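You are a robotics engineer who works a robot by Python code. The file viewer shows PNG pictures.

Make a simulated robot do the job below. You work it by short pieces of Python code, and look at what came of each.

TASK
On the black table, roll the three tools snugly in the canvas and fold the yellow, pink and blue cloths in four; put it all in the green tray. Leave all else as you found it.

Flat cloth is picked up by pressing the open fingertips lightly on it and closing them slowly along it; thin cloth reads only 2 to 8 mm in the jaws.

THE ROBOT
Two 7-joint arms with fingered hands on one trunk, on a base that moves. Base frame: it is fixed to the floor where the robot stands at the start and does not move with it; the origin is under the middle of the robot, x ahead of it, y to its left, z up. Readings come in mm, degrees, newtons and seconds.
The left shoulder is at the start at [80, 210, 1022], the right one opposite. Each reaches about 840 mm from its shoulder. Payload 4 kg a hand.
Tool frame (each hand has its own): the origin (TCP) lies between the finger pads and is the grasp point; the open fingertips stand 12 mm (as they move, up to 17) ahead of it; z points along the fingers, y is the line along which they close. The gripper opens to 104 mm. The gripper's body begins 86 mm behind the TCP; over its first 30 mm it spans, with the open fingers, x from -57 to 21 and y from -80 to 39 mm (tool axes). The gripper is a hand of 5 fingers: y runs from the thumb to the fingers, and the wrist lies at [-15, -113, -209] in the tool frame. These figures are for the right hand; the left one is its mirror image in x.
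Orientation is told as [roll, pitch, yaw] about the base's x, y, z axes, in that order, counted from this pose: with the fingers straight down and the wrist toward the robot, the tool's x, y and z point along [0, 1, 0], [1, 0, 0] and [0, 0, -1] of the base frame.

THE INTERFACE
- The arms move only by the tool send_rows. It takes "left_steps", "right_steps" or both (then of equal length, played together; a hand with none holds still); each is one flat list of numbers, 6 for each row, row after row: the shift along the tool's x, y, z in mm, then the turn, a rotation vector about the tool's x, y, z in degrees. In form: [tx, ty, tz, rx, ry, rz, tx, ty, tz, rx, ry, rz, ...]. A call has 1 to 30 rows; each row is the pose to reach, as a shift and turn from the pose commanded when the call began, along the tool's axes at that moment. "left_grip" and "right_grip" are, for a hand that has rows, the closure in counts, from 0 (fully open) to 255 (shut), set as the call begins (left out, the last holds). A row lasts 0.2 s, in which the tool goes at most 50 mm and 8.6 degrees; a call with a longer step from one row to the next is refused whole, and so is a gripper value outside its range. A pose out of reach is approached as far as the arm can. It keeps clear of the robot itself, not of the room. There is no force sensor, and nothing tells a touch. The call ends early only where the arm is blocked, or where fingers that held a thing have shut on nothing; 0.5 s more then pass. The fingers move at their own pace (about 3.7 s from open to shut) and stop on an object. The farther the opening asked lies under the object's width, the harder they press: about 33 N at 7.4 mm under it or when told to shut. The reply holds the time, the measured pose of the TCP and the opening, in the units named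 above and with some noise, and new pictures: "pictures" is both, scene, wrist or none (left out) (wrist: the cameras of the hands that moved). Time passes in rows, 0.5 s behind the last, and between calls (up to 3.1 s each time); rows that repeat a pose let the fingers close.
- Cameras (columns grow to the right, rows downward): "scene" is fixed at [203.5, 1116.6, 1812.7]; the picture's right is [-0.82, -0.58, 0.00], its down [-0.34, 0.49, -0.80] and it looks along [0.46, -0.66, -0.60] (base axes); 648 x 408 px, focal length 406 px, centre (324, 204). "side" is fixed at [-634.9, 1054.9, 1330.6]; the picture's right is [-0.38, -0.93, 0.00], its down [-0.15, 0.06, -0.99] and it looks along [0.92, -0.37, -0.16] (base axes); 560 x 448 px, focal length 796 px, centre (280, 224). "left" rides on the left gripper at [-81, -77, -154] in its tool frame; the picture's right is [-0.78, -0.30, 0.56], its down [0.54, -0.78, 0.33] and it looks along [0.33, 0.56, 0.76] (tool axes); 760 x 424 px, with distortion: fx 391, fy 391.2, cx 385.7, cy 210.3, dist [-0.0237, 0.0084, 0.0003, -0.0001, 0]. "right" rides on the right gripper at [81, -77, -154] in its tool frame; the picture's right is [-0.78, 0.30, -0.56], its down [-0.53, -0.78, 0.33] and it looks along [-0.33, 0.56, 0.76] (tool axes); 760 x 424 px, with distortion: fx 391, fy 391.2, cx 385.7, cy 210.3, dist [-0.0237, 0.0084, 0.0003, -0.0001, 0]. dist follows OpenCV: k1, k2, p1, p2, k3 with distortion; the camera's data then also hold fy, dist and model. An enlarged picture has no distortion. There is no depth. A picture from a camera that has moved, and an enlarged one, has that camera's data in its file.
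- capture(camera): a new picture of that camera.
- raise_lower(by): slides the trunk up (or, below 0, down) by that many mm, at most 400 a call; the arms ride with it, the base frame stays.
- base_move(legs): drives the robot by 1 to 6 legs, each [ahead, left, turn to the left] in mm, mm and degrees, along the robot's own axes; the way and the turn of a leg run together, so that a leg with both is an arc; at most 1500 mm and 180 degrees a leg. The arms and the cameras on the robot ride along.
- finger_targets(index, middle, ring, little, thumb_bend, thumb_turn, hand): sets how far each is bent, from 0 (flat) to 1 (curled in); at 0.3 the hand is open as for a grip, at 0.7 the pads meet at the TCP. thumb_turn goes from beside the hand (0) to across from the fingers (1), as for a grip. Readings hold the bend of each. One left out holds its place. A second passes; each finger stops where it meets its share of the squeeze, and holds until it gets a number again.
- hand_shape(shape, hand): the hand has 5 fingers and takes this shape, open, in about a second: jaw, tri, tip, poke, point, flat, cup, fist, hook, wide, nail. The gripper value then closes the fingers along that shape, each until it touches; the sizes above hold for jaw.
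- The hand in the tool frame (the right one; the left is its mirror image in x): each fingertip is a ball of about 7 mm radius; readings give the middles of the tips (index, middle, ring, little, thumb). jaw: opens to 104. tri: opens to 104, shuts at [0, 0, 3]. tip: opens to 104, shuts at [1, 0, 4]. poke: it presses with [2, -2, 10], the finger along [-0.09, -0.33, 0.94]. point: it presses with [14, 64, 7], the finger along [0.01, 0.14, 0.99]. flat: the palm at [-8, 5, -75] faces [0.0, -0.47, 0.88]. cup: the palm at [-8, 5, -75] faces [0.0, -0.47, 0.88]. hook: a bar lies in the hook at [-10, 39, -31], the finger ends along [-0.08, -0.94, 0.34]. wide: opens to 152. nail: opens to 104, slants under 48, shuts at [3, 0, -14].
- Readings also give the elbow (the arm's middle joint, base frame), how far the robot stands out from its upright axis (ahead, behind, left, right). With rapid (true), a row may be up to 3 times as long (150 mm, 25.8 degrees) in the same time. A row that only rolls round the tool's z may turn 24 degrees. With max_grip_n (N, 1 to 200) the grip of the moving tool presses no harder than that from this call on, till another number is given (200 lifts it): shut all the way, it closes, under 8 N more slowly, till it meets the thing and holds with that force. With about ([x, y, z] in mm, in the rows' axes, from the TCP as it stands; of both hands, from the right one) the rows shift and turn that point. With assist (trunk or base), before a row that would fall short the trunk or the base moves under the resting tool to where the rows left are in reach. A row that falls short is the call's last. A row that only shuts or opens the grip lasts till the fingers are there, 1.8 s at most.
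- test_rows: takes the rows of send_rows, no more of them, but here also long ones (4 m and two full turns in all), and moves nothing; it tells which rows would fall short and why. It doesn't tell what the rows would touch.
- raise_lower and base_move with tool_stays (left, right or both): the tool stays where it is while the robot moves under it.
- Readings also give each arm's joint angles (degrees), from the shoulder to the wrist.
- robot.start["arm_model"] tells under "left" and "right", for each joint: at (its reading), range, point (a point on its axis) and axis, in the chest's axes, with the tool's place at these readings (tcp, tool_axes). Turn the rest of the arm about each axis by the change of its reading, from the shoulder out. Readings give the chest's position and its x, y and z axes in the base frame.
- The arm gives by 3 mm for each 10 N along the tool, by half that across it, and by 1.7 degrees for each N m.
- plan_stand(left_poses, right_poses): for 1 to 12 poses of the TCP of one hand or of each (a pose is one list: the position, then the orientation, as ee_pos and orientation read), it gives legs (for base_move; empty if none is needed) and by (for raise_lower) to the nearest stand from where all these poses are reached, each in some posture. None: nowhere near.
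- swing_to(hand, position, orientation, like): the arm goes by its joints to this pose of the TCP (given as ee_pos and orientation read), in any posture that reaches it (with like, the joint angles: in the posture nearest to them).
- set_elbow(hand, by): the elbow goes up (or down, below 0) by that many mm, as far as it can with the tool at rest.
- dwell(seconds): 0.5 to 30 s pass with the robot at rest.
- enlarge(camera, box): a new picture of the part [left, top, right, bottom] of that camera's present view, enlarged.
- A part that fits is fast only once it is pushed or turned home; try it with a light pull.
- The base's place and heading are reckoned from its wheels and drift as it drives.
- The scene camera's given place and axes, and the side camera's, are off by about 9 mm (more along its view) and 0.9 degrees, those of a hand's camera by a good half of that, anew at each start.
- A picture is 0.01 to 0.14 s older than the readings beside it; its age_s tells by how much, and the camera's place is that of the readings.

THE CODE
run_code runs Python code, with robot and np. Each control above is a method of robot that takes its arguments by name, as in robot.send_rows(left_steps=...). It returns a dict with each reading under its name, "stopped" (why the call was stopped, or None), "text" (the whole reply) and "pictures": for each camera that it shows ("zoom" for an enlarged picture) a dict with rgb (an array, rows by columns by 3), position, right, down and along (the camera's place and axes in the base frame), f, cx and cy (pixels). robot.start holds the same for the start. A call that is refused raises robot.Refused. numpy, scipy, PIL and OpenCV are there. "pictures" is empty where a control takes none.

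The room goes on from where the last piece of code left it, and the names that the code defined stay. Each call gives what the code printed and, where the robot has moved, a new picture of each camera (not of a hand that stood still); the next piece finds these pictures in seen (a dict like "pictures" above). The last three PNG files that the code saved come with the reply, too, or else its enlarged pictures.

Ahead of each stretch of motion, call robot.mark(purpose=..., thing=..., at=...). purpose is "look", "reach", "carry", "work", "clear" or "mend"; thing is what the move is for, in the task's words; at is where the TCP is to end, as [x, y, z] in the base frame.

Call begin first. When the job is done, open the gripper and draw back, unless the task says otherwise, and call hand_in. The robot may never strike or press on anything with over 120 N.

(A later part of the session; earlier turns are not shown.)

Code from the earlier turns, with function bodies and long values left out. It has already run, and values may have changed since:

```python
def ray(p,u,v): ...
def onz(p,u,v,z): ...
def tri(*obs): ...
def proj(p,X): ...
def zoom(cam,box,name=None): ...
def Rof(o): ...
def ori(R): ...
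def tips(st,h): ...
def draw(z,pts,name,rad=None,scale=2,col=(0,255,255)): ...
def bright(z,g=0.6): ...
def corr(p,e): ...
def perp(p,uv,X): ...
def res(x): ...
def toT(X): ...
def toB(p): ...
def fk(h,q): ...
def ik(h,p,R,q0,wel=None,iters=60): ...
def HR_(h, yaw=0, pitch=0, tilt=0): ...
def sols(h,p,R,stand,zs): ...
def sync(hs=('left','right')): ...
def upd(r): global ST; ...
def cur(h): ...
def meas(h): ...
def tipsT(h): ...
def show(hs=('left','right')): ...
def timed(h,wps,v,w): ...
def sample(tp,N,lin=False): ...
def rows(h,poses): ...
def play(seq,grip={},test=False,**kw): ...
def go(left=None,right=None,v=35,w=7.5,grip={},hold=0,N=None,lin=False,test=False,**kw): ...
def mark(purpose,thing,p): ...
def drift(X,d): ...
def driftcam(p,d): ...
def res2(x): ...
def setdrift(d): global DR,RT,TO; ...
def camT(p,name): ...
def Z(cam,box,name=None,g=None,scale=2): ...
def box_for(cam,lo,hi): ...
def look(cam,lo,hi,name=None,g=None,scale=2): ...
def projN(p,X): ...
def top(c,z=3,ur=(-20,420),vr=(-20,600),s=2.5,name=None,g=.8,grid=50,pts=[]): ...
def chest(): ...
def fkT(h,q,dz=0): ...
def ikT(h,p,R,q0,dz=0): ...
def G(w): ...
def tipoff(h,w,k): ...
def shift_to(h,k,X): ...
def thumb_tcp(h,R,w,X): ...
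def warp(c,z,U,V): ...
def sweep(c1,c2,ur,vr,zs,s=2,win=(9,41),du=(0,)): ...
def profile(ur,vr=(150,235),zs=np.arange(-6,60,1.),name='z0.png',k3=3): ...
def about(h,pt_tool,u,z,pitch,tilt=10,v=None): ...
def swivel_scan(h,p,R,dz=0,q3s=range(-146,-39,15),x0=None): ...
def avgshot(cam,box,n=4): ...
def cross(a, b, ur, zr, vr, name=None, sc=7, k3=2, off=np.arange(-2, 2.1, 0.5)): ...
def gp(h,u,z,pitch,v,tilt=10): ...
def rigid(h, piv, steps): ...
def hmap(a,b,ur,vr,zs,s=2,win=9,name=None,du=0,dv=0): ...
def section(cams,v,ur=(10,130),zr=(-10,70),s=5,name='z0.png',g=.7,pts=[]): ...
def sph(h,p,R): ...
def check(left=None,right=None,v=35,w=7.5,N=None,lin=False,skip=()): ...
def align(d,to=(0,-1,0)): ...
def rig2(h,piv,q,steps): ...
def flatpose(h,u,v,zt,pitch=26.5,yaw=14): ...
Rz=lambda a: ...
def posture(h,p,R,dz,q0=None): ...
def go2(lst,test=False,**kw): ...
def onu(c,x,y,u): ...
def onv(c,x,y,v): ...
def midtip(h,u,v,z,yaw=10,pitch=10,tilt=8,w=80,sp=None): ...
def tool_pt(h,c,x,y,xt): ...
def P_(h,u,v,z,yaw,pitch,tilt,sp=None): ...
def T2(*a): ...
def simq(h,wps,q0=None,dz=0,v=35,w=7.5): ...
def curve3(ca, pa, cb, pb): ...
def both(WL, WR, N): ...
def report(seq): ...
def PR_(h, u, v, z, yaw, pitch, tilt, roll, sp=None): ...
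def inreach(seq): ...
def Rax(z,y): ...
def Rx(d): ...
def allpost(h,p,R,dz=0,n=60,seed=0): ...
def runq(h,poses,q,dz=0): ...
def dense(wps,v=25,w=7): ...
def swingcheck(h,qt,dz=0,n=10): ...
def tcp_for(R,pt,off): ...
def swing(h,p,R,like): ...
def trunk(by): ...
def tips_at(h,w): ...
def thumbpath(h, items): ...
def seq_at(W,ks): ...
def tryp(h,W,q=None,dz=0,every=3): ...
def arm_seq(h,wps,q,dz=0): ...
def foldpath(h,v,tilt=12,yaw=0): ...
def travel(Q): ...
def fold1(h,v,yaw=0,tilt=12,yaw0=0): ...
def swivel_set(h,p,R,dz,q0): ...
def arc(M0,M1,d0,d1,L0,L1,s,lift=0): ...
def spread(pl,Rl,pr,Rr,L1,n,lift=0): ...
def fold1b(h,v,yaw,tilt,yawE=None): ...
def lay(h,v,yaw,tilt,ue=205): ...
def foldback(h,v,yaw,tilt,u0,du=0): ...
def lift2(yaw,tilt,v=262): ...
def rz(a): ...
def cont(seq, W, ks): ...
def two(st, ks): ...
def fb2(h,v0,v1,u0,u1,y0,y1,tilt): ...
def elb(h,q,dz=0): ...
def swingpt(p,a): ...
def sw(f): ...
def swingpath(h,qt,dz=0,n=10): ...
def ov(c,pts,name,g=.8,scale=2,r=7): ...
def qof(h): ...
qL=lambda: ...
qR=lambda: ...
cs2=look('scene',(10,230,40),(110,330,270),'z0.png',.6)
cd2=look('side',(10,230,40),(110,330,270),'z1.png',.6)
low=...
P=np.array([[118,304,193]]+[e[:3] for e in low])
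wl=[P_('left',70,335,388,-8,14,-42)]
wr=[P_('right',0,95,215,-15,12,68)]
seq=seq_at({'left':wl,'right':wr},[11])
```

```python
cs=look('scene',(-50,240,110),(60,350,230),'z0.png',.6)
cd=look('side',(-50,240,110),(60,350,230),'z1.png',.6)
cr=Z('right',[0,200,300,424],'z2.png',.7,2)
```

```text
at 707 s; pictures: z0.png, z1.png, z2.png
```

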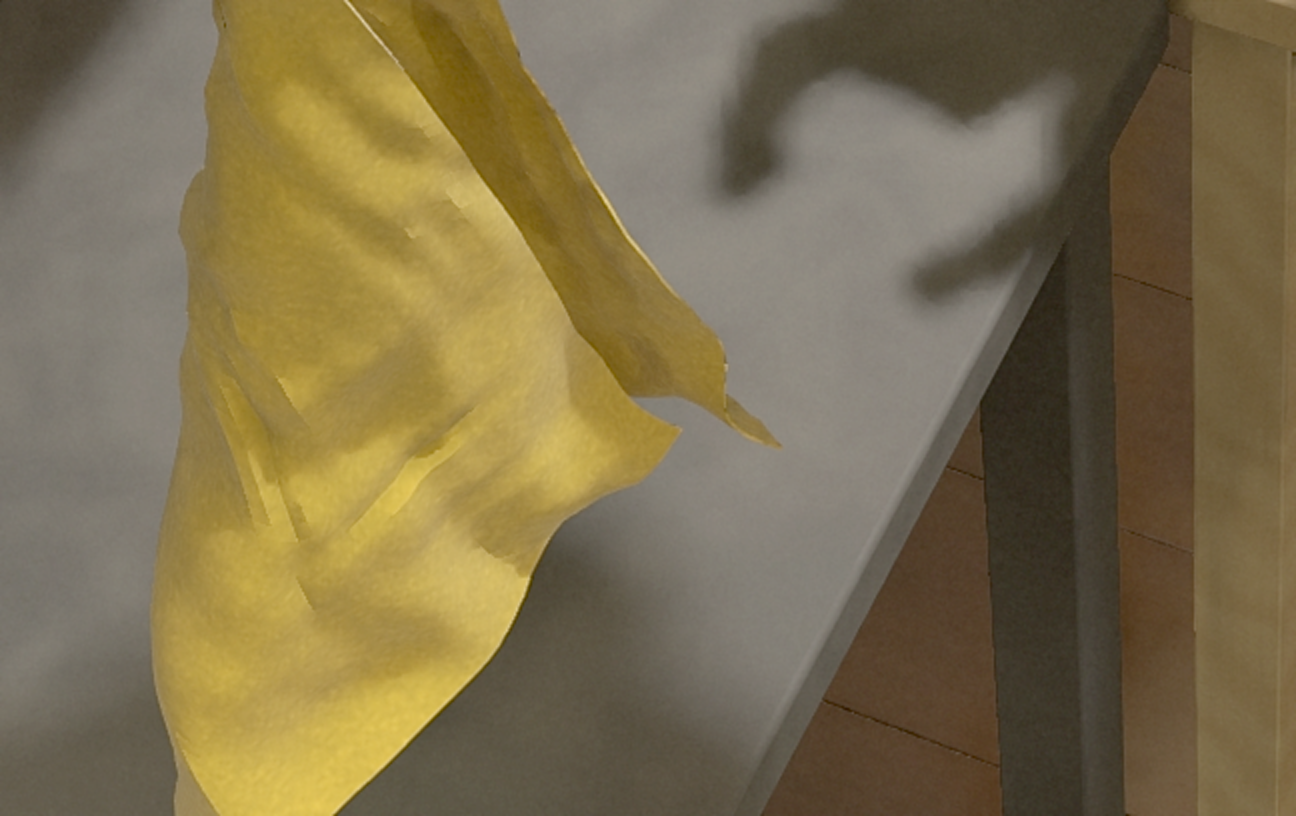

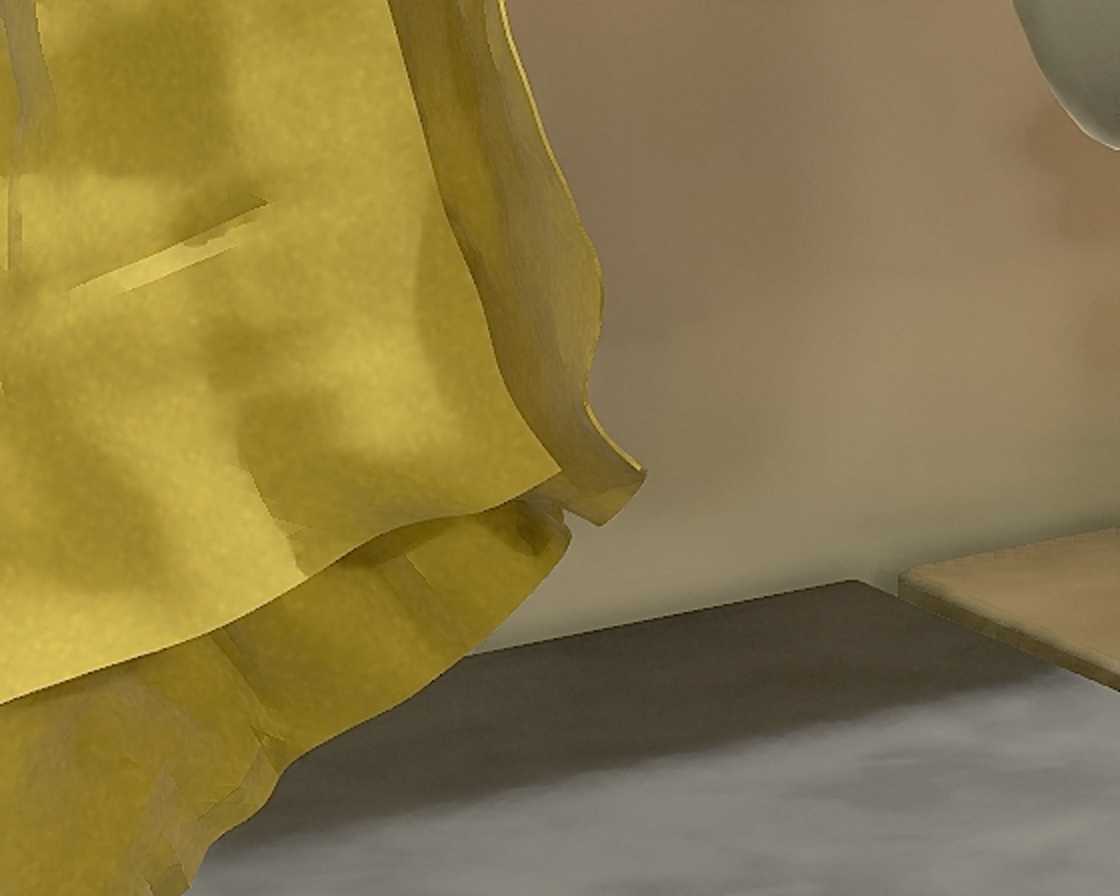

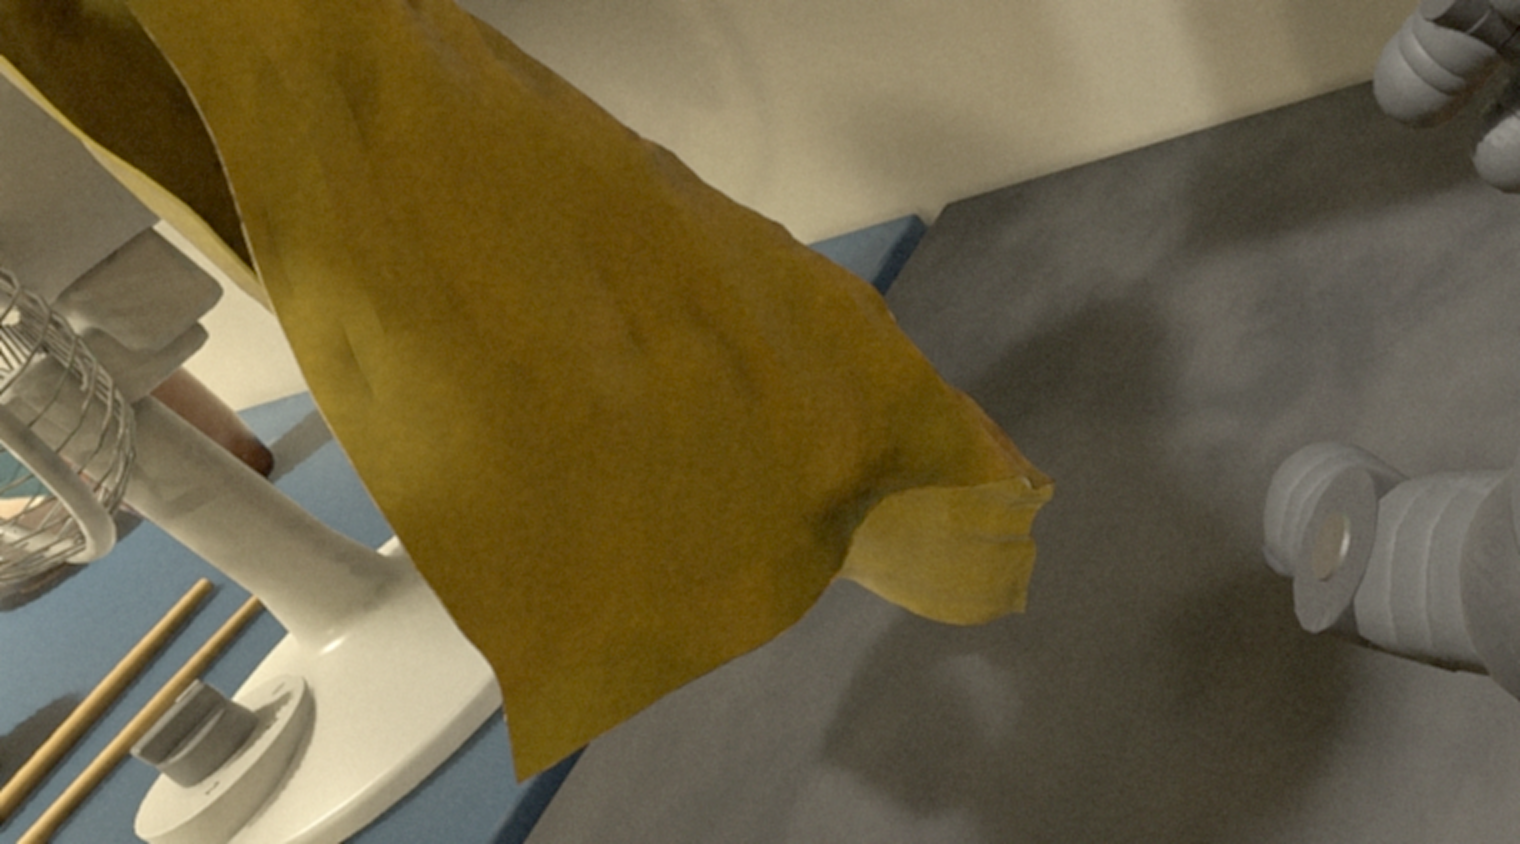

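```python
C,e=T2((cs,780,445),(cd,647,470),(cr,520,782));print('inner',C,e)
print('outer',T2((cs,682,428),(cd,561,470)))
print('up',curve3(cr,[(497,675),(440,595),(370,490),(300,365)],cd,[(647,470),(610,435),(587,400),(595,350),(603,290),(580,220),(545,140),(505,20)]))
print('low',curve3(cr,[(580,750),(660,700),(760,648),(835,580)],cd,[(647,470),(625,505),(602,526),(565,510),(570,540),(520,600),(465,657),(380,712),(290,765)]))
print('low s',curve3(cr,[(580,750),(660,700),(760,648)],cs,[(780,445),(750,438),(715,415),(680,398),(630,395)]))
```

```text
inner [-26.3 296.6 170.8] [0.6, 2.0, 1.6]
outer (array([  0.9, 297. , 163.3]), [0.0, 0.0])
up [[-14.3, 298.2, 187.6, 0.0], [-10.3, 296.8, 206.0, 0.1], [-2.1, 301.2, 226.3, 0.2], [6.8, 303.5, 246.6, 3.0]]
low [[-13.7, 304.6, 161.0, 0.5], [-1.2, 297.6, 156.7, 0.1], [8.4, 277.5, 155.8, 0.0], [30.3, 280.3, 146.6, 0.1]]
low s [[-17.1, 295.3, 166.7, 0.0], [-4.7, 289.8, 161.4, 0.0], [11.3, 283.3, 152.2, 0.0]]
at 707 s; pictures: none, as the robot has not moved
```

```python
print('outer edge',curve3(cs,[(650,410),(620,385),(575,325),(520,230),(450,135)],cd,[(561,470),(520,410),(497,360),(485,310),(440,190),(410,80),(388,0)]))
def segd(a,b,c,d):
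    t=np.linspace(0,1,12)[:,None];A=a+(b-a)*t;B=c+(d-c)*t
    return np.linalg.norm(A[:,None]-B[None],axis=2).min()
def armgap(ql,qr):
    L=fkT('left',ql);Rr_=fkT('right',qr);PL=[L[2][1],L[2][3],L[2][5],L[0]-100*L[1][:,2]];PR=[Rr_[2][1],Rr_[2][3],Rr_[2][5],Rr_[0]-100*Rr_[1][:,2]]
    return min(segd(PL[i],PL[i+1],PR[j],PR[j+1]) for i in range(3) for j in range(3))
pl0=cur('left')[0];pin=np.array([-3,292,180.])
res=[]
for (u,v) in [(70,335),(90,400),(100,460),(80,250),(110,380)]:
  for yaw in (-25,-40,-55):
    for pit in (14,26):
        w=[P_('left',u,v,388,yaw,pit,-40)]
        m=arm_seq('left',[cur('left')]+w,qL(),0)
        D=-(yaw+8);pp=np.array([u,v,388.])+rz(D)@(pin-pl0)
        wr=[(pp,HR_('right',-107+D+15,0,85))]
        n=arm_seq('right',[cur('right')]+wr,qR(),0)
        print((u,v,yaw,pit),m[0][:3],m[1],'|',pp.round(),-107+D+15,n[0][:3],n[1],round(armgap(m[2][-1],n[2][-1])))
```

```text
outer edge [[7.2, 300.0, 171.2, 0.0], [15.9, 298.3, 174.3, 0.0], [18.9, 308.6, 208.7, 0.0], [27.4, 313.5, 244.4, 0.8], [59.6, 294.4, 237.9, 3.2]]
(70, 335, -25, 14) (11, np.float64(0.0), 227) [ -71.   33.   34.   98.  -88. -104.   14.] | [ 13. 273. 180.] -75 (7, np.float64(0.0), 27) [  81.  -58.  -28.   45.  143.  -78. -117.] 49
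(70, 335, -25, 26) (13, np.float64(0.0), 223) [ -74.   26.   31.   98.  -93. -102.   25.] | [ 13. 273. 180.] -75 (7, np.float64(0.0), 27) [  81.  -58.  -28.   45.  143.  -78. -117.] 28
(70, 335, -40, 14) (4, np.float64(0.0), 228) [ -66.   41.   35.   87.  -95. -110.   22.] | [ 31. 260. 180.] -60 (10, np.float64(0.0), 35) [  72.  -55.  -33.   61.  137.  -60. -105.] 96
(70, 335, -40, 26) (5, np.float64(0.0), 225) [ -68.   35.   32.   85. -100. -109.   32.] | [ 31. 260. 180.] -60 (10, np.float64(0.0), 35) [  72.  -55.  -33.   61.  137.  -60. -105.] 77
(70, 335, -55, 14) (2, np.float64(0.0), 229) [ -65.   51.   46.   76. -106. -113.   32.] | [ 52. 252. 180.] -45 (20, np.float64(0.0), 50) [ 61. -45. -39.  70. 133. -45. -91.] 148
(70, 335, -55, 26) (2, np.float64(0.0), 227) [ -67.   47.   44.   73. -111. -113.   41.] | [ 52. 252. 180.] -45 (20, np.float64(0.0), 50) [ 61. -45. -39.  70. 133. -45. -91.] 131
(90, 400, -25, 14) (18, np.float64(0.0), 229) [-65.  30.  38. 104. -83. -96.   8.] | [ 33. 338. 180.] -75 (7, np.float64(0.0), 32) [  92.  -52.  -33.   21.  141.  -88. -130.] 27
(90, 400, -25, 26) (19, np.float64(0.0), 225) [-68.  22.  36. 104. -87. -93.  21.] | [ 33. 338. 180.] -75 (7, np.float64(0.0), 32) [  92.  -52.  -33.   21.  141.  -88. -130.] 9
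(90, 400, -40, 14) (12, np.float64(0.0), 229) [ -60.   38.   38.   92.  -92. -102.   17.] | [ 51. 325. 180.] -60 (11, np.float64(0.0), 37) [  81.  -55.  -38.   46.  138.  -65. -116.] 78
(90, 400, -40, 26) (14, np.float64(0.0), 227) [ -62.   32.   36.   92.  -97. -101.   28.] | [ 51. 325. 180.] -60 (11, np.float64(0.0), 37) [  81.  -55.  -38.   46.  138.  -65. -116.] 51
(90, 400, -55, 14) (5, np.float64(0.0), 229) [ -54.   45.   38.   81.  -98. -110.   26.] | [ 72. 317. 180.] -45 (18, np.float64(0.0), 54) [  72.  -48.  -47.   59.  133.  -48. -101.] 129
(90, 400, -55, 26) (6, np.float64(0.0), 227) [ -56.   40.   36.   79. -103. -109.   35.] | [ 72. 317. 180.] -45 (18, np.float64(0.0), 54) [  72.  -48.  -47.   59.  133.  -48. -101.] 108
(100, 460, -25, 14) (18, np.float64(0.0), 226) [-59.  27.  42. 108. -77. -89.   2.] | [ 43. 398. 180.] -75 (2, np.float64(18.7), 28) [  98.  -50.  -35.    4.  138.  -91. -139.] 16
(100, 460, -25, 26) (19, np.float64(0.0), 224) [-63.  18.  40. 110. -81. -86.  17.] | [ 43. 398. 180.] -75 (2, np.float64(18.7), 28) [  98.  -50.  -35.    4.  138.  -91. -139.] 11
(100, 460, -40, 14) (18, np.float64(0.0), 229) [-54.  36.  41.  97. -88. -95.  12.] | [ 61. 385. 180.] -60 (10, np.float64(0.0), 37) [  91.  -52.  -41.   26.  137.  -74. -128.] 61
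(100, 460, -40, 26) (18, np.float64(0.0), 226) [-57.  28.  39.  97. -92. -93.  24.] | [ 61. 385. 180.] -60 (10, np.float64(0.0), 37) [  91.  -52.  -41.   26.  137.  -74. -128.] 28
(100, 460, -55, 14) (12, np.float64(0.0), 230) [ -48.   43.   41.   85.  -96. -102.   21.] | [ 82. 377. 180.] -45 (15, np.float64(0.0), 54) [  82.  -50.  -51.   45.  133.  -53. -112.] 111
(100, 460, -55, 26) (14, np.float64(0.0), 228) [ -51.   38.   39.   84. -101. -101.   31.] | [ 82. 377. 180.] -45 (15, np.float64(0.0), 54) [  82.  -50.  -51.   45.  133.  -53. -112.] 83
(80, 250, -25, 14) (7, np.float64(0.0), 228) [ -72.   43.   30.   80.  -92. -108.   24.] | [ 23. 188. 180.] -75 (8, np.float64(0.0), 30) [  76.  -57.  -27.   63.  143.  -66. -106.] 78
(80, 250, -25, 26) (8, np.float64(0.0), 224) [ -74.   38.   28.   80.  -97. -106.   33.] | [ 23. 188. 180.] -75 (8, np.float64(0.0), 30) [  76.  -57.  -27.   63.  143.  -66. -106.] 58
(80, 250, -40, 14) (2, np.float64(0.0), 230) [ -70.   52.   39.   68. -100. -113.   34.] | [ 41. 175. 180.] -60 (15, np.float64(0.0), 38) [ 65. -50. -30.  73. 138. -51. -93.] 134
(80, 250, -40, 26) (2, np.float64(0.0), 227) [ -71.   48.   35.   66. -105. -113.   42.] | [ 41. 175. 180.] -60 (15, np.float64(0.0), 38) [ 65. -50. -30.  73. 138. -51. -93.] 119
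(80, 250, -55, 14) (2, np.float64(0.0), 230) [ -70.   67.   62.   56. -119. -113.   49.] | [ 62. 167. 180.] -45 (28, np.float64(0.0), 61) [ 50. -37. -31.  78. 133. -40. -77.] 170
(80, 250, -55, 26) (2, np.float64(0.0), 228) [ -72.   65.   65.   51. -128. -113.   58.] | [ 62. 167. 180.] -45 (28, np.float64(0.0), 61) [ 50. -37. -31.  78. 133. -40. -77.] 163
(110, 380, -25, 14) (18, np.float64(0.0), 233) [-63.  34.  36.  98. -85. -95.  10.] | [ 53. 318. 180.] -75 (8, np.float64(0.0), 36) [  91.  -54.  -34.   28.  142.  -83. -127.] 34
(110, 380, -25, 26) (19, np.float64(0.0), 227) [-66.  27.  35.  98. -89. -92.  23.] | [ 53. 318. 180.] -75 (8, np.float64(0.0), 36) [  91.  -54.  -34.   28.  142.  -83. -127.] 7
(110, 380, -40, 14) (12, np.float64(0.0), 231) [ -58.   42.   37.   85.  -93. -102.   20.] | [ 71. 305. 180.] -60 (11, np.float64(0.0), 41) [  81.  -54.  -40.   50.  137.  -61. -114.] 87
(110, 380, -40, 26) (14, np.float64(0.0), 228) [ -61.   36.   34.   85.  -98. -101.   30.] | [ 71. 305. 180.] -60 (11, np.float64(0.0), 41) [  81.  -54.  -40.   50.  137.  -61. -114.] 60
(110, 380, -55, 14) (4, np.float64(0.0), 231) [ -52.   49.   37.   73.  -99. -111.   30.] | [ 92. 297. 180.] -45 (21, np.float64(0.0), 64) [ 73. -45. -50.  61. 134. -44. -98.] 145
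(110, 380, -55, 26) (5, np.float64(0.0), 229) [ -54.   45.   35.   72. -104. -110.   38.] | [ 92. 297. 180.] -45 (21, np.float64(0.0), 64) [ 73. -45. -50.  61. 134. -44. -98.] 125
at 707 s; pictures: none, as the robot has not moved
```

```python
wl=[P_('left',95,372,388,-48,14,-41)]
pp=wl[0][0]+rz(40)@(pin-pl0);Rr=HR_('right',-42,0,88)
wr=[(pp-72*Rr[:,2]+[0,0,3],Rr)]
seq=seq_at({'left':wl,'right':wr},[12]);report(seq);print(inreach(seq),pp,wr[0][0])
mark('reach','yellow cloth: second corner',pp)
play(seq);show()
```

```text
rows 12 span 254 299 {'ltray': (19, 11, 0), 'lupper': (24, 11, 6)}
right hand would fall short: row 12 (row 12: the arm would meet the robot's body; short by 12.0 mm and 3.0 degrees; another posture of the arm reaches the last pose; with assist the robot looks for a place from which the rows are in reach)
False [ 66.7 292.1 180. ] [ 18.6 238.7 185.5]
left t 710.7 pos [ 94.5 371.6 388.4] err [-0.5 -0.4  0.4] rot err [0.2 0.2 0.1] open 0.0 elbow [-176.  226.  385.] q [ -61.   46.   43.   80. -101. -106.   25.]
right t 710.7 pos [ 18.1 226.5 187.8] err [ -0.5 -12.2   2.3] rot err [-2.1 -0.1  2. ] open 43.0 elbow [-433.   77.  369.] q [ 30. -36. -34.  76. 161. -40. -98.]
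at 711 s; pictures: scene, right, left, side
```

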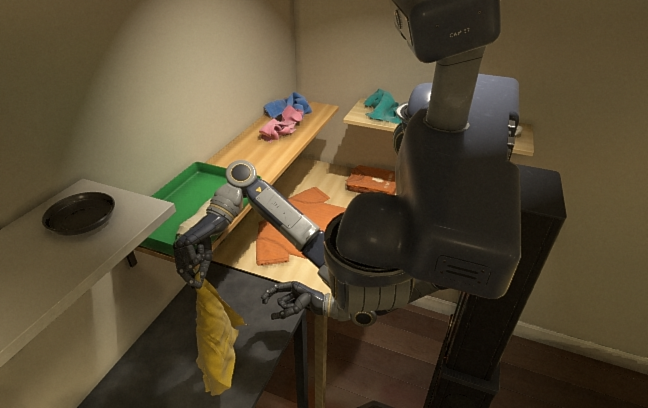

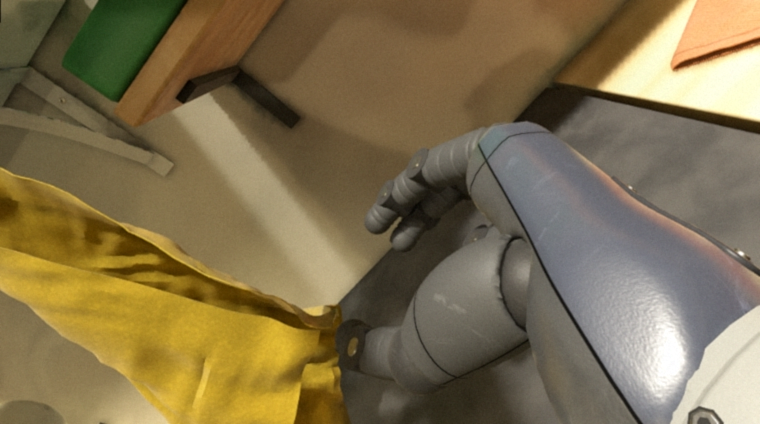

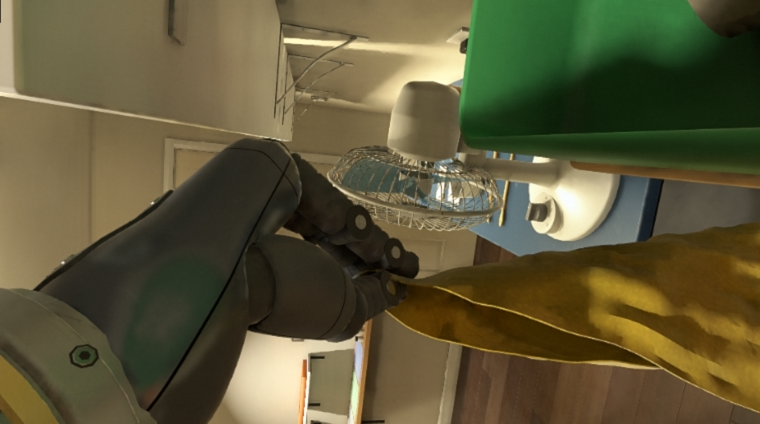

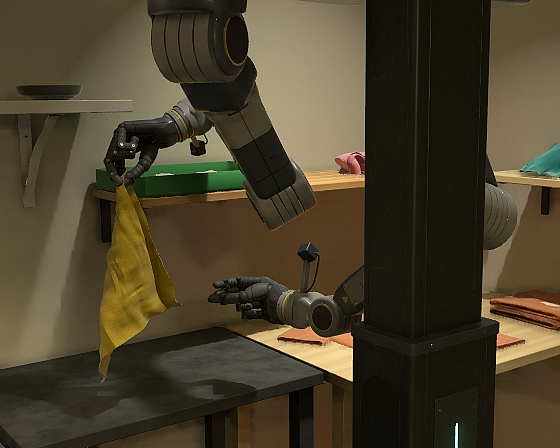

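```python
cs=look('scene',pp-[60,60,60],pp+[60,60,60],'z0.png',.6)
cd=look('side',pp-[60,60,60],pp+[60,60,60],'z1.png',.6)
cr=look('right',pp-[50,50,50],pp+[50,50,50],'z2.png',.7)
```

```text
at 713 s; pictures: z0.png, z1.png, z2.png
```

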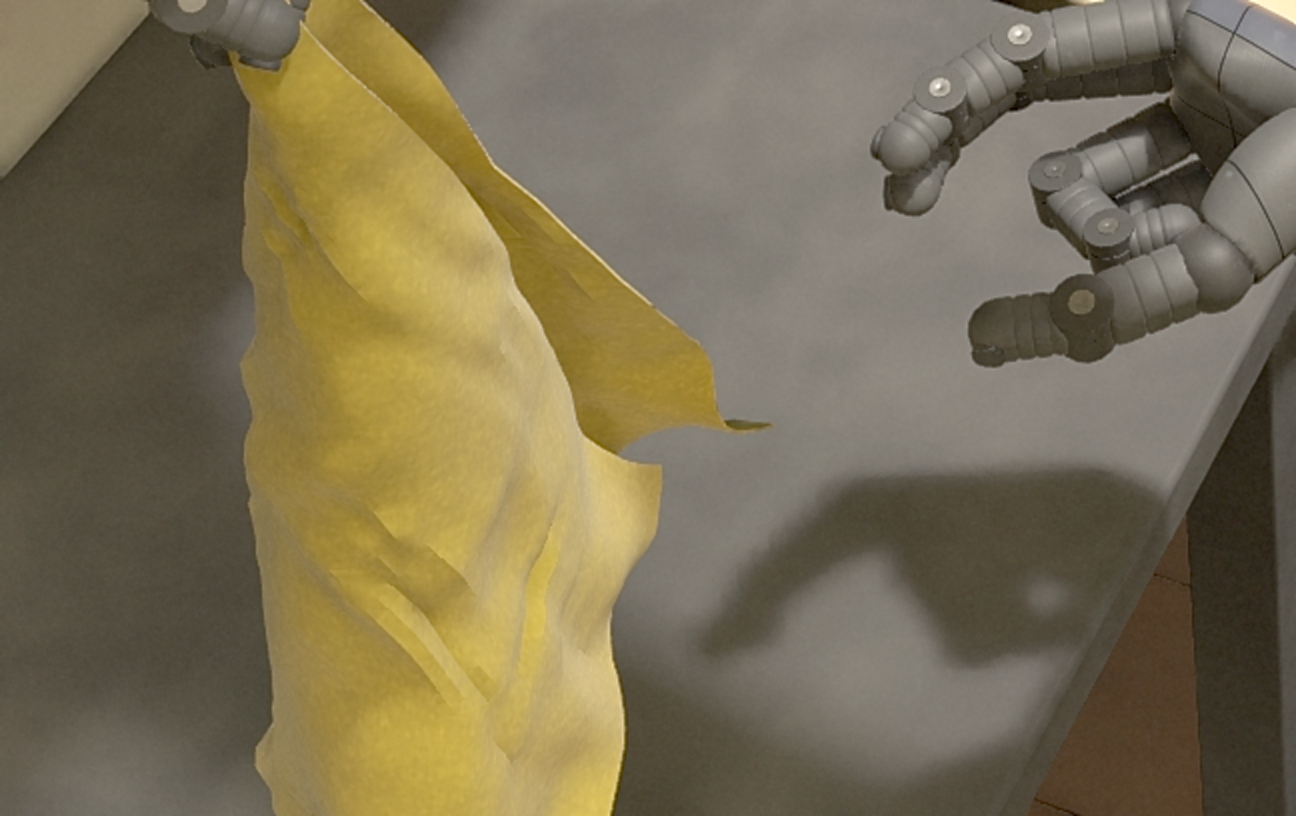

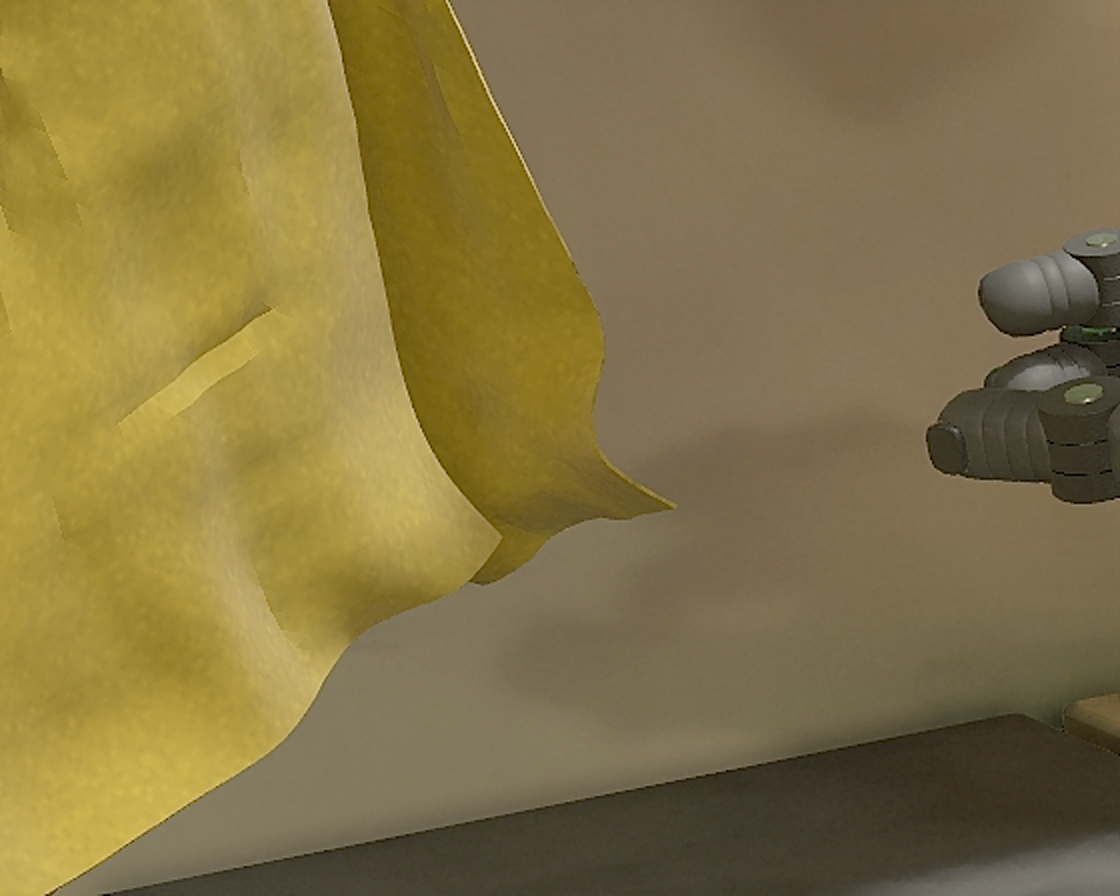

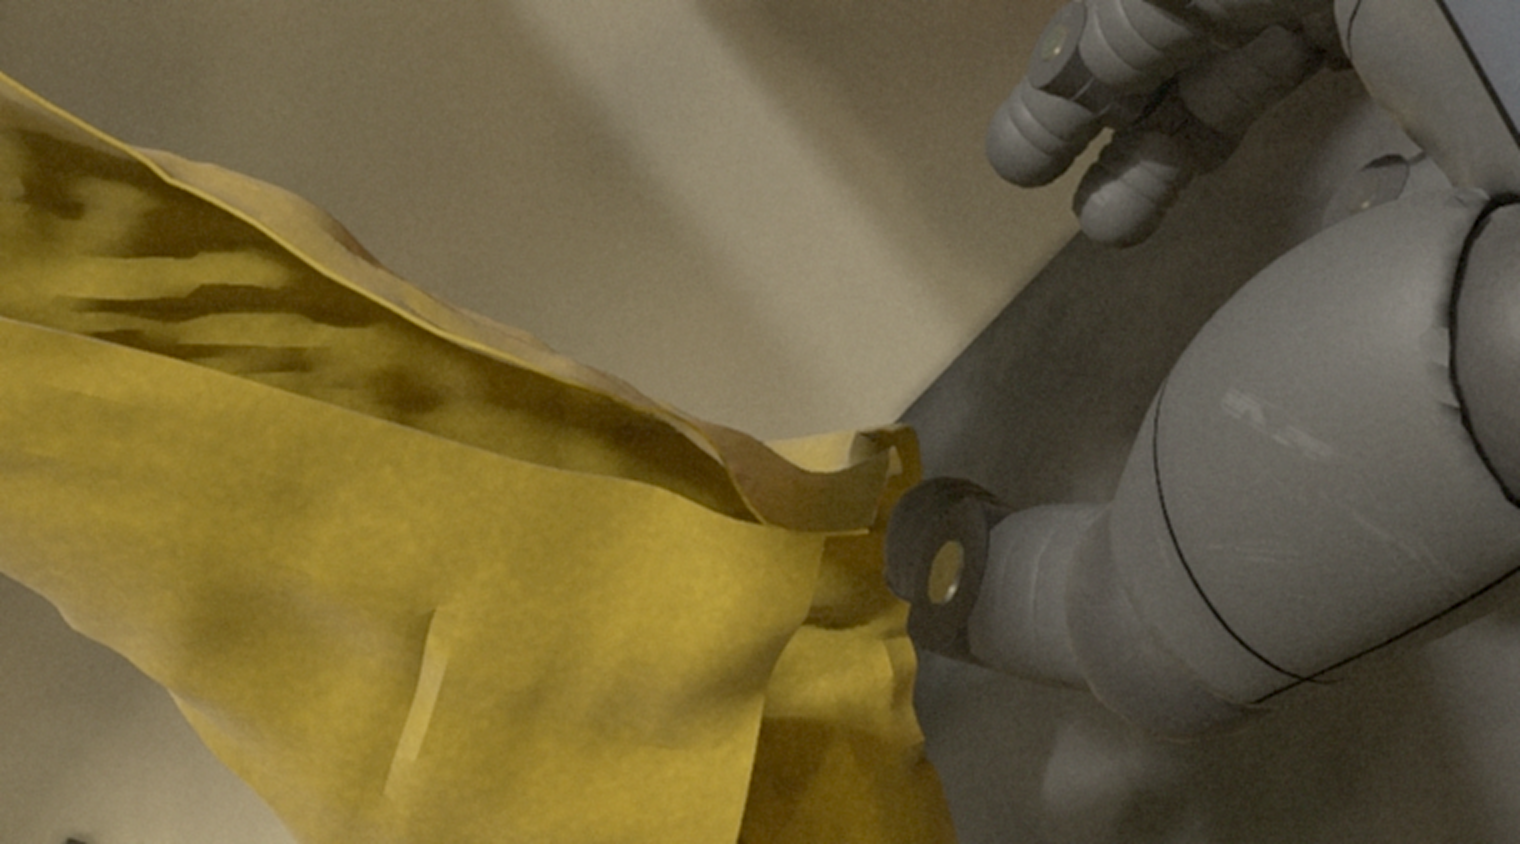

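```python
sync(['right'])
C,e=T2((cs,773,426),(cd,676,507),(cr,868,531));print('inner',C,e)
print('outer',T2((cs,661,465),(cd,502,538)))
U=curve3(cs,[(725,425),(712,385),(700,345),(650,302),(570,230),(495,167)],cd,[(676,507),(630,482),(598,445),(597,400),(604,345),(580,275),(530,175),(480,65),(448,0)]);print('up',U)
Lw=curve3(cs,[(740,431),(700,426),(660,431),(620,452)],cd,[(676,507),(630,518),(590,520),(550,537),(520,570),(485,585),(470,580)]);print('low',Lw)
print('outer edge',curve3(cs,[(620,458),(580,425),(555,350),(512,270)],cd,[(502,538),(460,497),(420,430),(395,345),(370,210),(350,100)]))
P=np.array([C]+[x[:3] for x in U[:4]]+[x[:3] for x in Lw]);n=np.linalg.svd(P-P.mean(0))[2][2];print(n)
for yaw,tilt in [(-42,88),(-36,88),(-30,88),(-36,75),(-30,70),(-42,70)]:
    R_=HR_('right',yaw,0,tilt)
    for pq in [(66,290,182),(70,265,182)]:
        s=seq_at({'right':[(np.array(pq,float),R_)]},[5])
        print(yaw,tilt,pq,robot.test_rows(right_steps=rows('right',s['right']))['text'].split('\n')[0][:130])
```

```text
inner [ 43.3 282.8 169.1] [0.6, 1.1, 0.8]
outer (array([ 67.8, 301.5, 161.3]), [1.8, 1.8])
up [[50.2, 293.2, 179.2, 0.5], [65.8, 276.3, 166.0, 0.0], [55.7, 291.6, 205.4, 0.0], [81.3, 275.6, 191.1, 0.0], [140.7, 229.7, 139.7, 0.0], [156.7, 235.9, 165.5, 0.0]]
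low [[52.4, 285.4, 165.1, 0.0], [63.9, 286.2, 162.3, 0.0], [74.8, 288.7, 157.8, 0.0], [85.3, 292.6, 148.8, 0.0]]
outer edge [[78.0, 301.9, 161.8, 0.0], [94.2, 295.3, 158.9, 0.0], [68.2, 329.6, 242.8, 0.3], [93.5, 313.9, 237.9, 3.6]]
[0.1 1.  0.1]
-42 88 (66, 290, 182) right hand would fall short: row 1, 2, 3, 4, 5 (row 1: the arm would meet the robot's body; short by 7.0 mm and 0.0 degrees; anoth
-42 88 (70, 265, 182) right hand would fall short: row 1, 2, 3, 4, 5 (row 1: the arm would meet the robot's body; short by 3.0 mm and 0.0 degrees; anoth
-36 88 (66, 290, 182) right hand would fall short: row 2, 3, 4, 5 (row 2: the arm would meet the robot's body; short by 8.0 mm and 0.0 degrees; another 
-36 88 (70, 265, 182) every row is in reach
-30 88 (66, 290, 182) every row is in reach
-30 88 (70, 265, 182) every row is in reach
-36 75 (66, 290, 182) right hand would fall short: row 2, 3, 4, 5 (row 2: the arm would meet the robot's body; short by 14.0 mm and 2.0 degrees; another
-36 75 (70, 265, 182) right hand would fall short: row 3, 4, 5 (row 3: the arm would meet the robot's body; short by 7.0 mm and 1.0 degrees; another pos
-30 70 (66, 290, 182) every row is in reach
-30 70 (70, 265, 182) every row is in reach
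-42 70 (66, 290, 182) right hand would fall short: row 1, 2, 3, 4, 5 (row 1: the arm would meet the robot's body; short by 16.0 mm and 3.0 degrees; anot
-42 70 (70, 265, 182) right hand would fall short: row 1, 2, 3, 4, 5 (row 1: the arm would meet the robot's body; short by 7.0 mm and 2.0 degrees; anoth
at 713 s; pictures: scene, side
```

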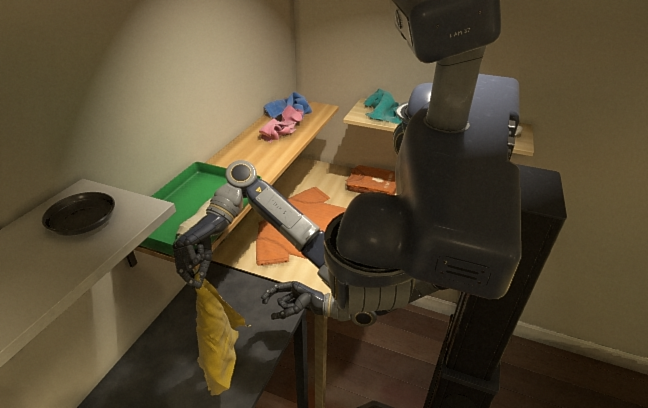

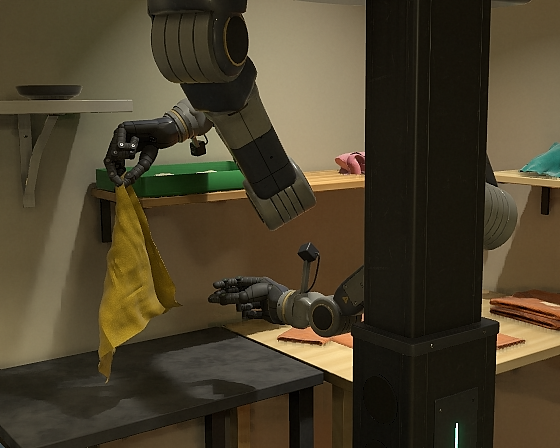

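```python
U=curve3(cd,[(630,482),(598,445),(597,400),(604,345),(580,275),(530,175)],cr,[(868,531),(810,532),(765,520),(735,480),(705,445),(660,415),(560,378),(440,330),(330,275),(250,220),(165,178)]);print('up',U)
print('outer edge',curve3(cd,[(460,497),(420,430),(395,345),(370,210)],cr,[(823,538),(760,523),(700,500),(650,483),(560,470),(440,435),(250,380),(0,318)]))
print('outer corner',T2((cs,661,465),(cd,502,538),(cr,823,538)))
print('low',curve3(cs,[(740,431),(700,426),(660,431),(620,452)],cr,[(868,531),(880,490),(890,450),(880,432),(905,425),(918,450)]))
```

```text
up [[46.7, 288.9, 173.3, 0.0], [48.7, 293.9, 180.2, 0.1], [50.0, 293.2, 187.9, 0.1], [51.8, 290.6, 197.1, 0.0], [56.2, 292.6, 209.2, 0.0], [60.9, 299.4, 227.0, 0.2]]
outer edge [[70.6, 309.9, 168.8, 0.0], [74.3, 315.5, 181.0, 0.0], [74.5, 319.7, 197.0, 0.0], [70.6, 325.7, 222.8, 0.1]]
outer corner (array([ 66. , 303.1, 163. ]), [2.2, 2.0, 0.9])
low [[51.8, 286.2, 166.3, 0.0], [63.5, 286.8, 163.3, 0.0], [74.0, 289.6, 159.6, 0.0], [82.6, 295.9, 154.4, 0.0]]
at 713 s; pictures: none, as the robot has not moved
```

```python
def safe(seq,grip={},**kw):
    assert inreach(seq),'not in reach'
    return play(seq,grip,**kw)
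Rr=HR_('right',-32,0,92);pq=np.array([67.5,289,183])
s=seq_at({'right':[(pq-38*Rr[:,2]-2*Rr[:,1],Rr),(pq,Rr)]},[3,7])
mark('reach','yellow cloth: second corner',pq)
safe(s);show(['right'])
cs=look('scene',pq-[50,50,50],pq+[50,50,50],'z0.png',.6)
cd=look('side',pq-[50,50,50],pq+[50,50,50],'z1.png',.6)
cr=look('right',pq-[40,40,40],pq+[40,40,40],'z2.png',.7)
```

```text
right t 714.5 pos [ 67.6 288.9 182.4] err [ 0.1 -0.1 -0.6] rot err [-0.1 -0.1 -0.2] open 43.0 elbow [-368.   89.  338.] q [ 49. -26. -56.  62. 154. -41. -91.]
at 714 s; pictures: scene, right, side, z0.png, z1.png, z2.png
```

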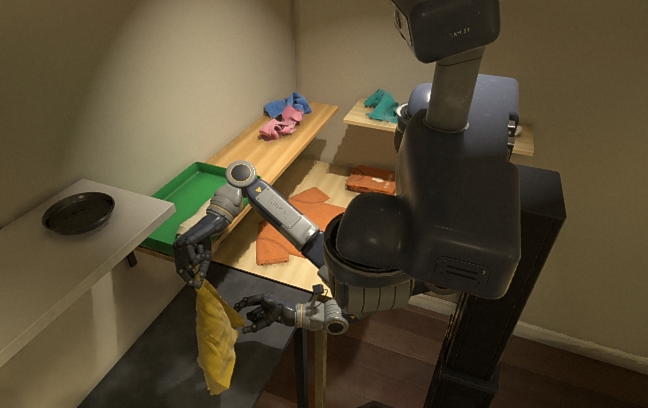

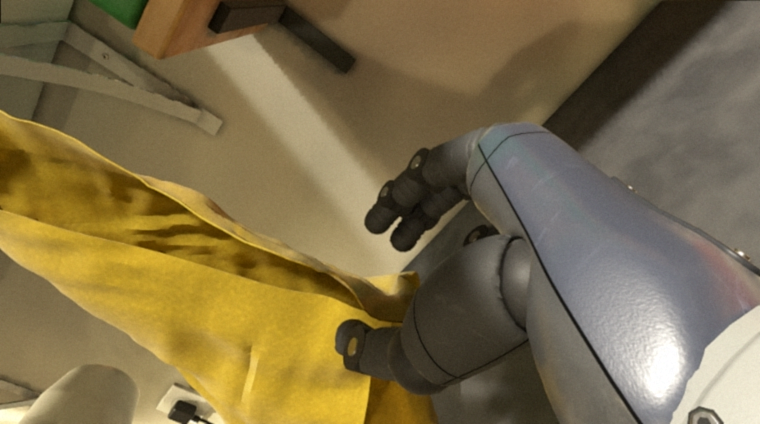

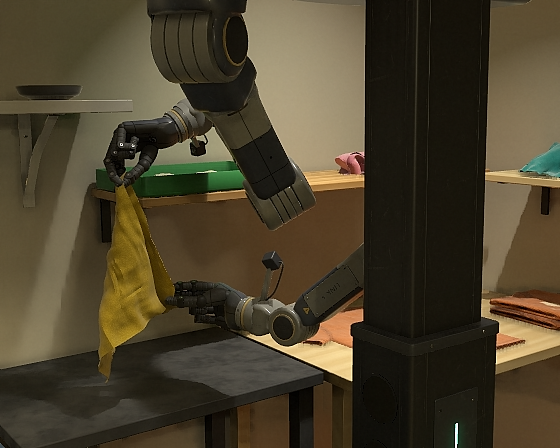

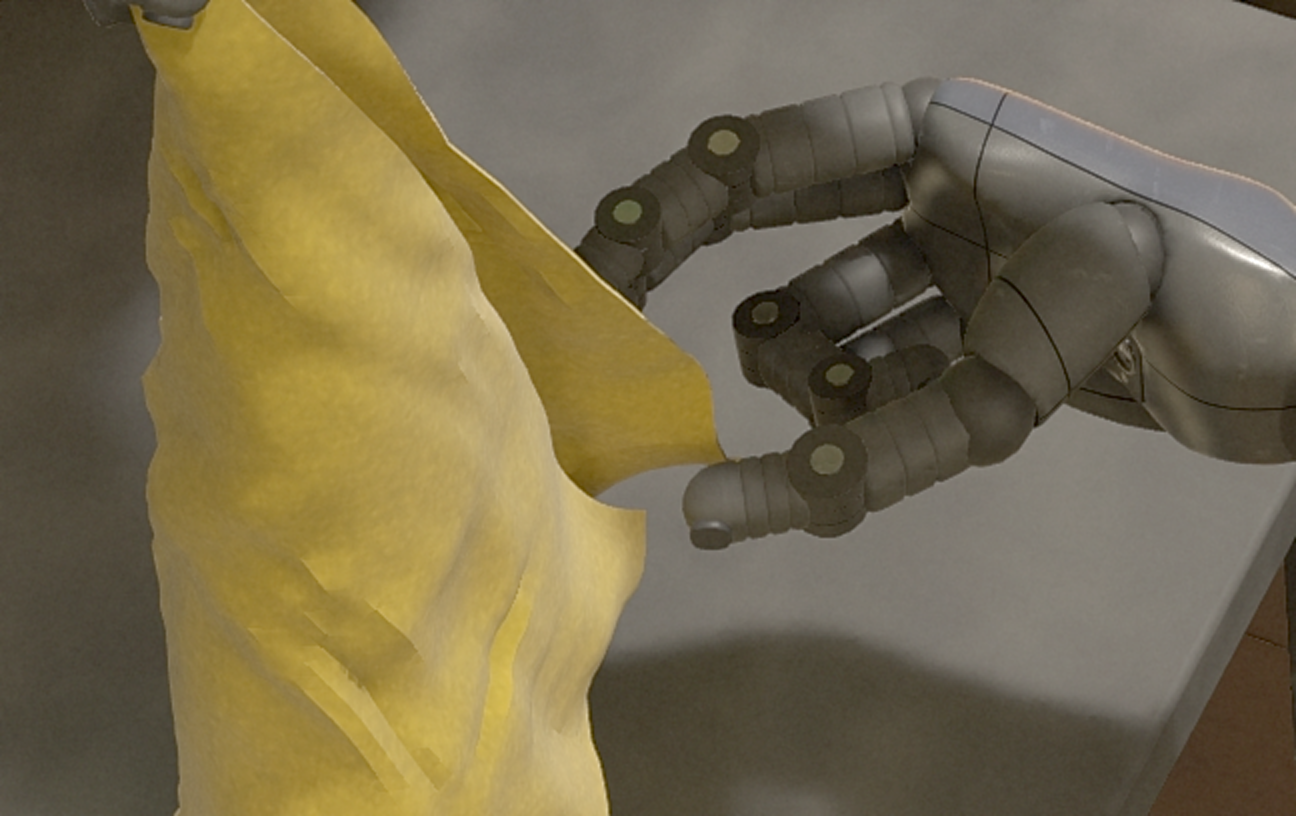

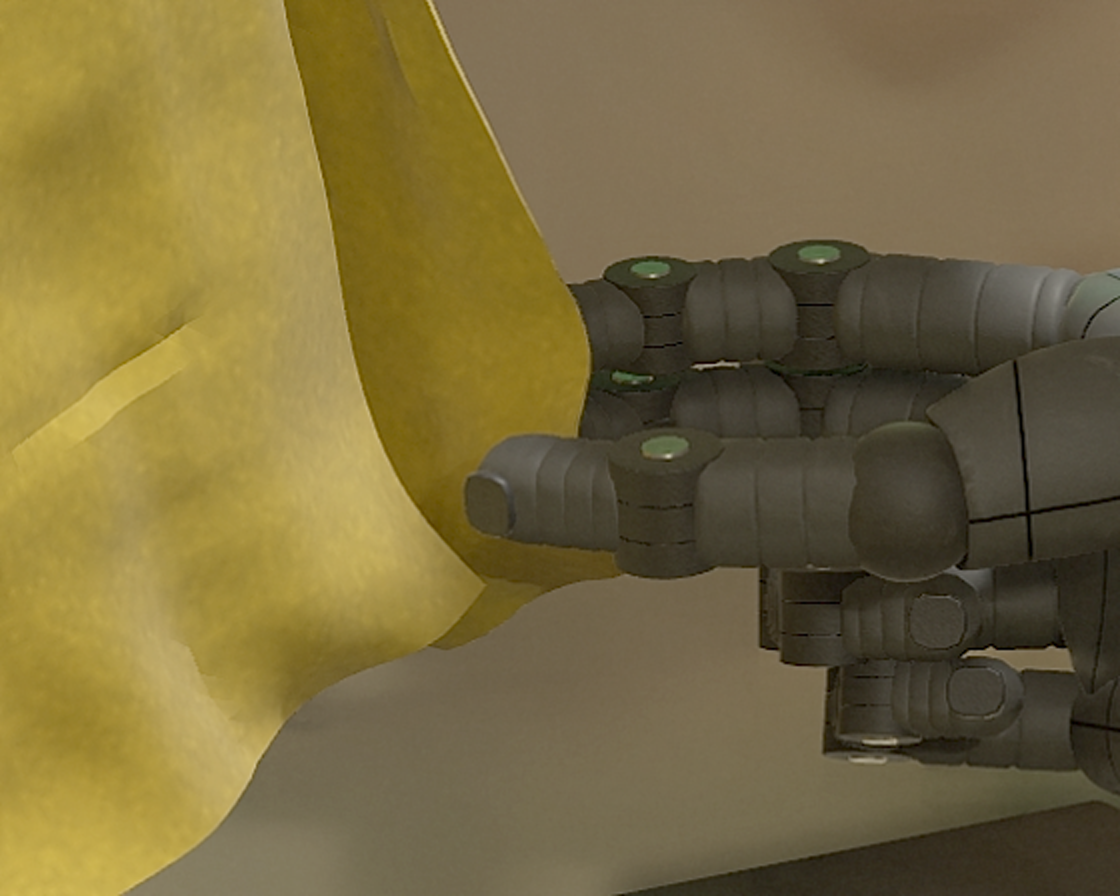

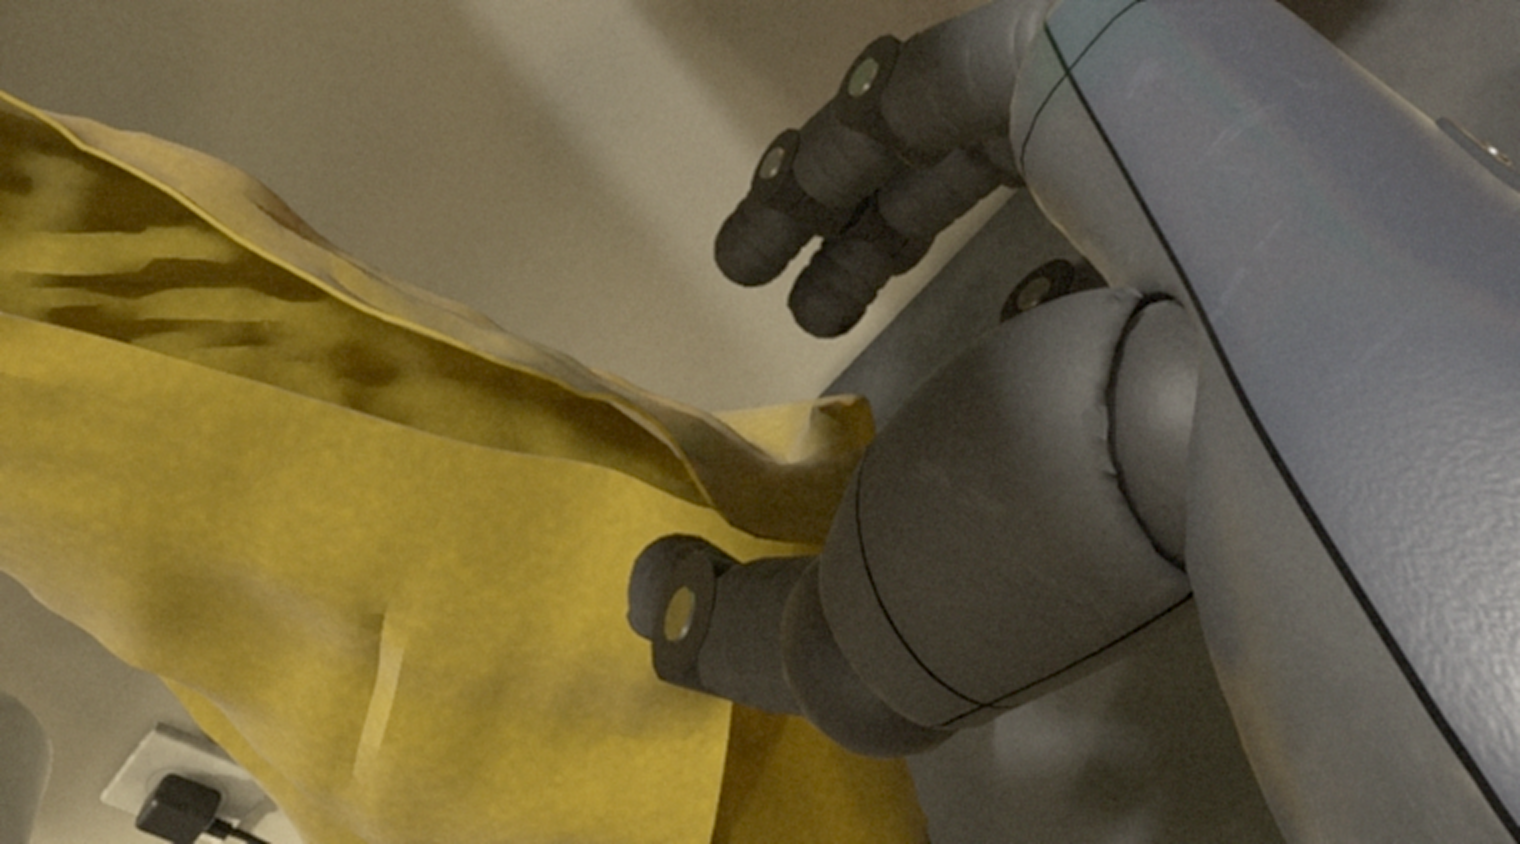

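```python
s=seq_at({'right':[(pq+4*Rr[:,2]+2*Rr[:,1],Rr)]},[5]);s['right']+=[s['right'][-1]]*3
safe(s,{'right':255},max_grip_n=20);show(['right'])
cs=look('scene',pq-[50,50,50],pq+[50,50,50],'z0.png',.6)
cd=look('side',pq-[50,50,50],pq+[50,50,50],'z1.png',.6)
cr=look('right',pq-[40,40,40],pq+[40,40,40],'z2.png',.7)
```

```text
right t 718.2 pos [ 71.3 291.1 182.8] err [-0.1 -0.2 -0.3] rot err [-0.1 -0.1 -0.2] open 0.0 elbow [-366.   98.  340.] q [ 52. -27. -56.  62. 151. -42. -89.]
at 718 s; pictures: scene, right, side, z0.png, z1.png, z2.png
```

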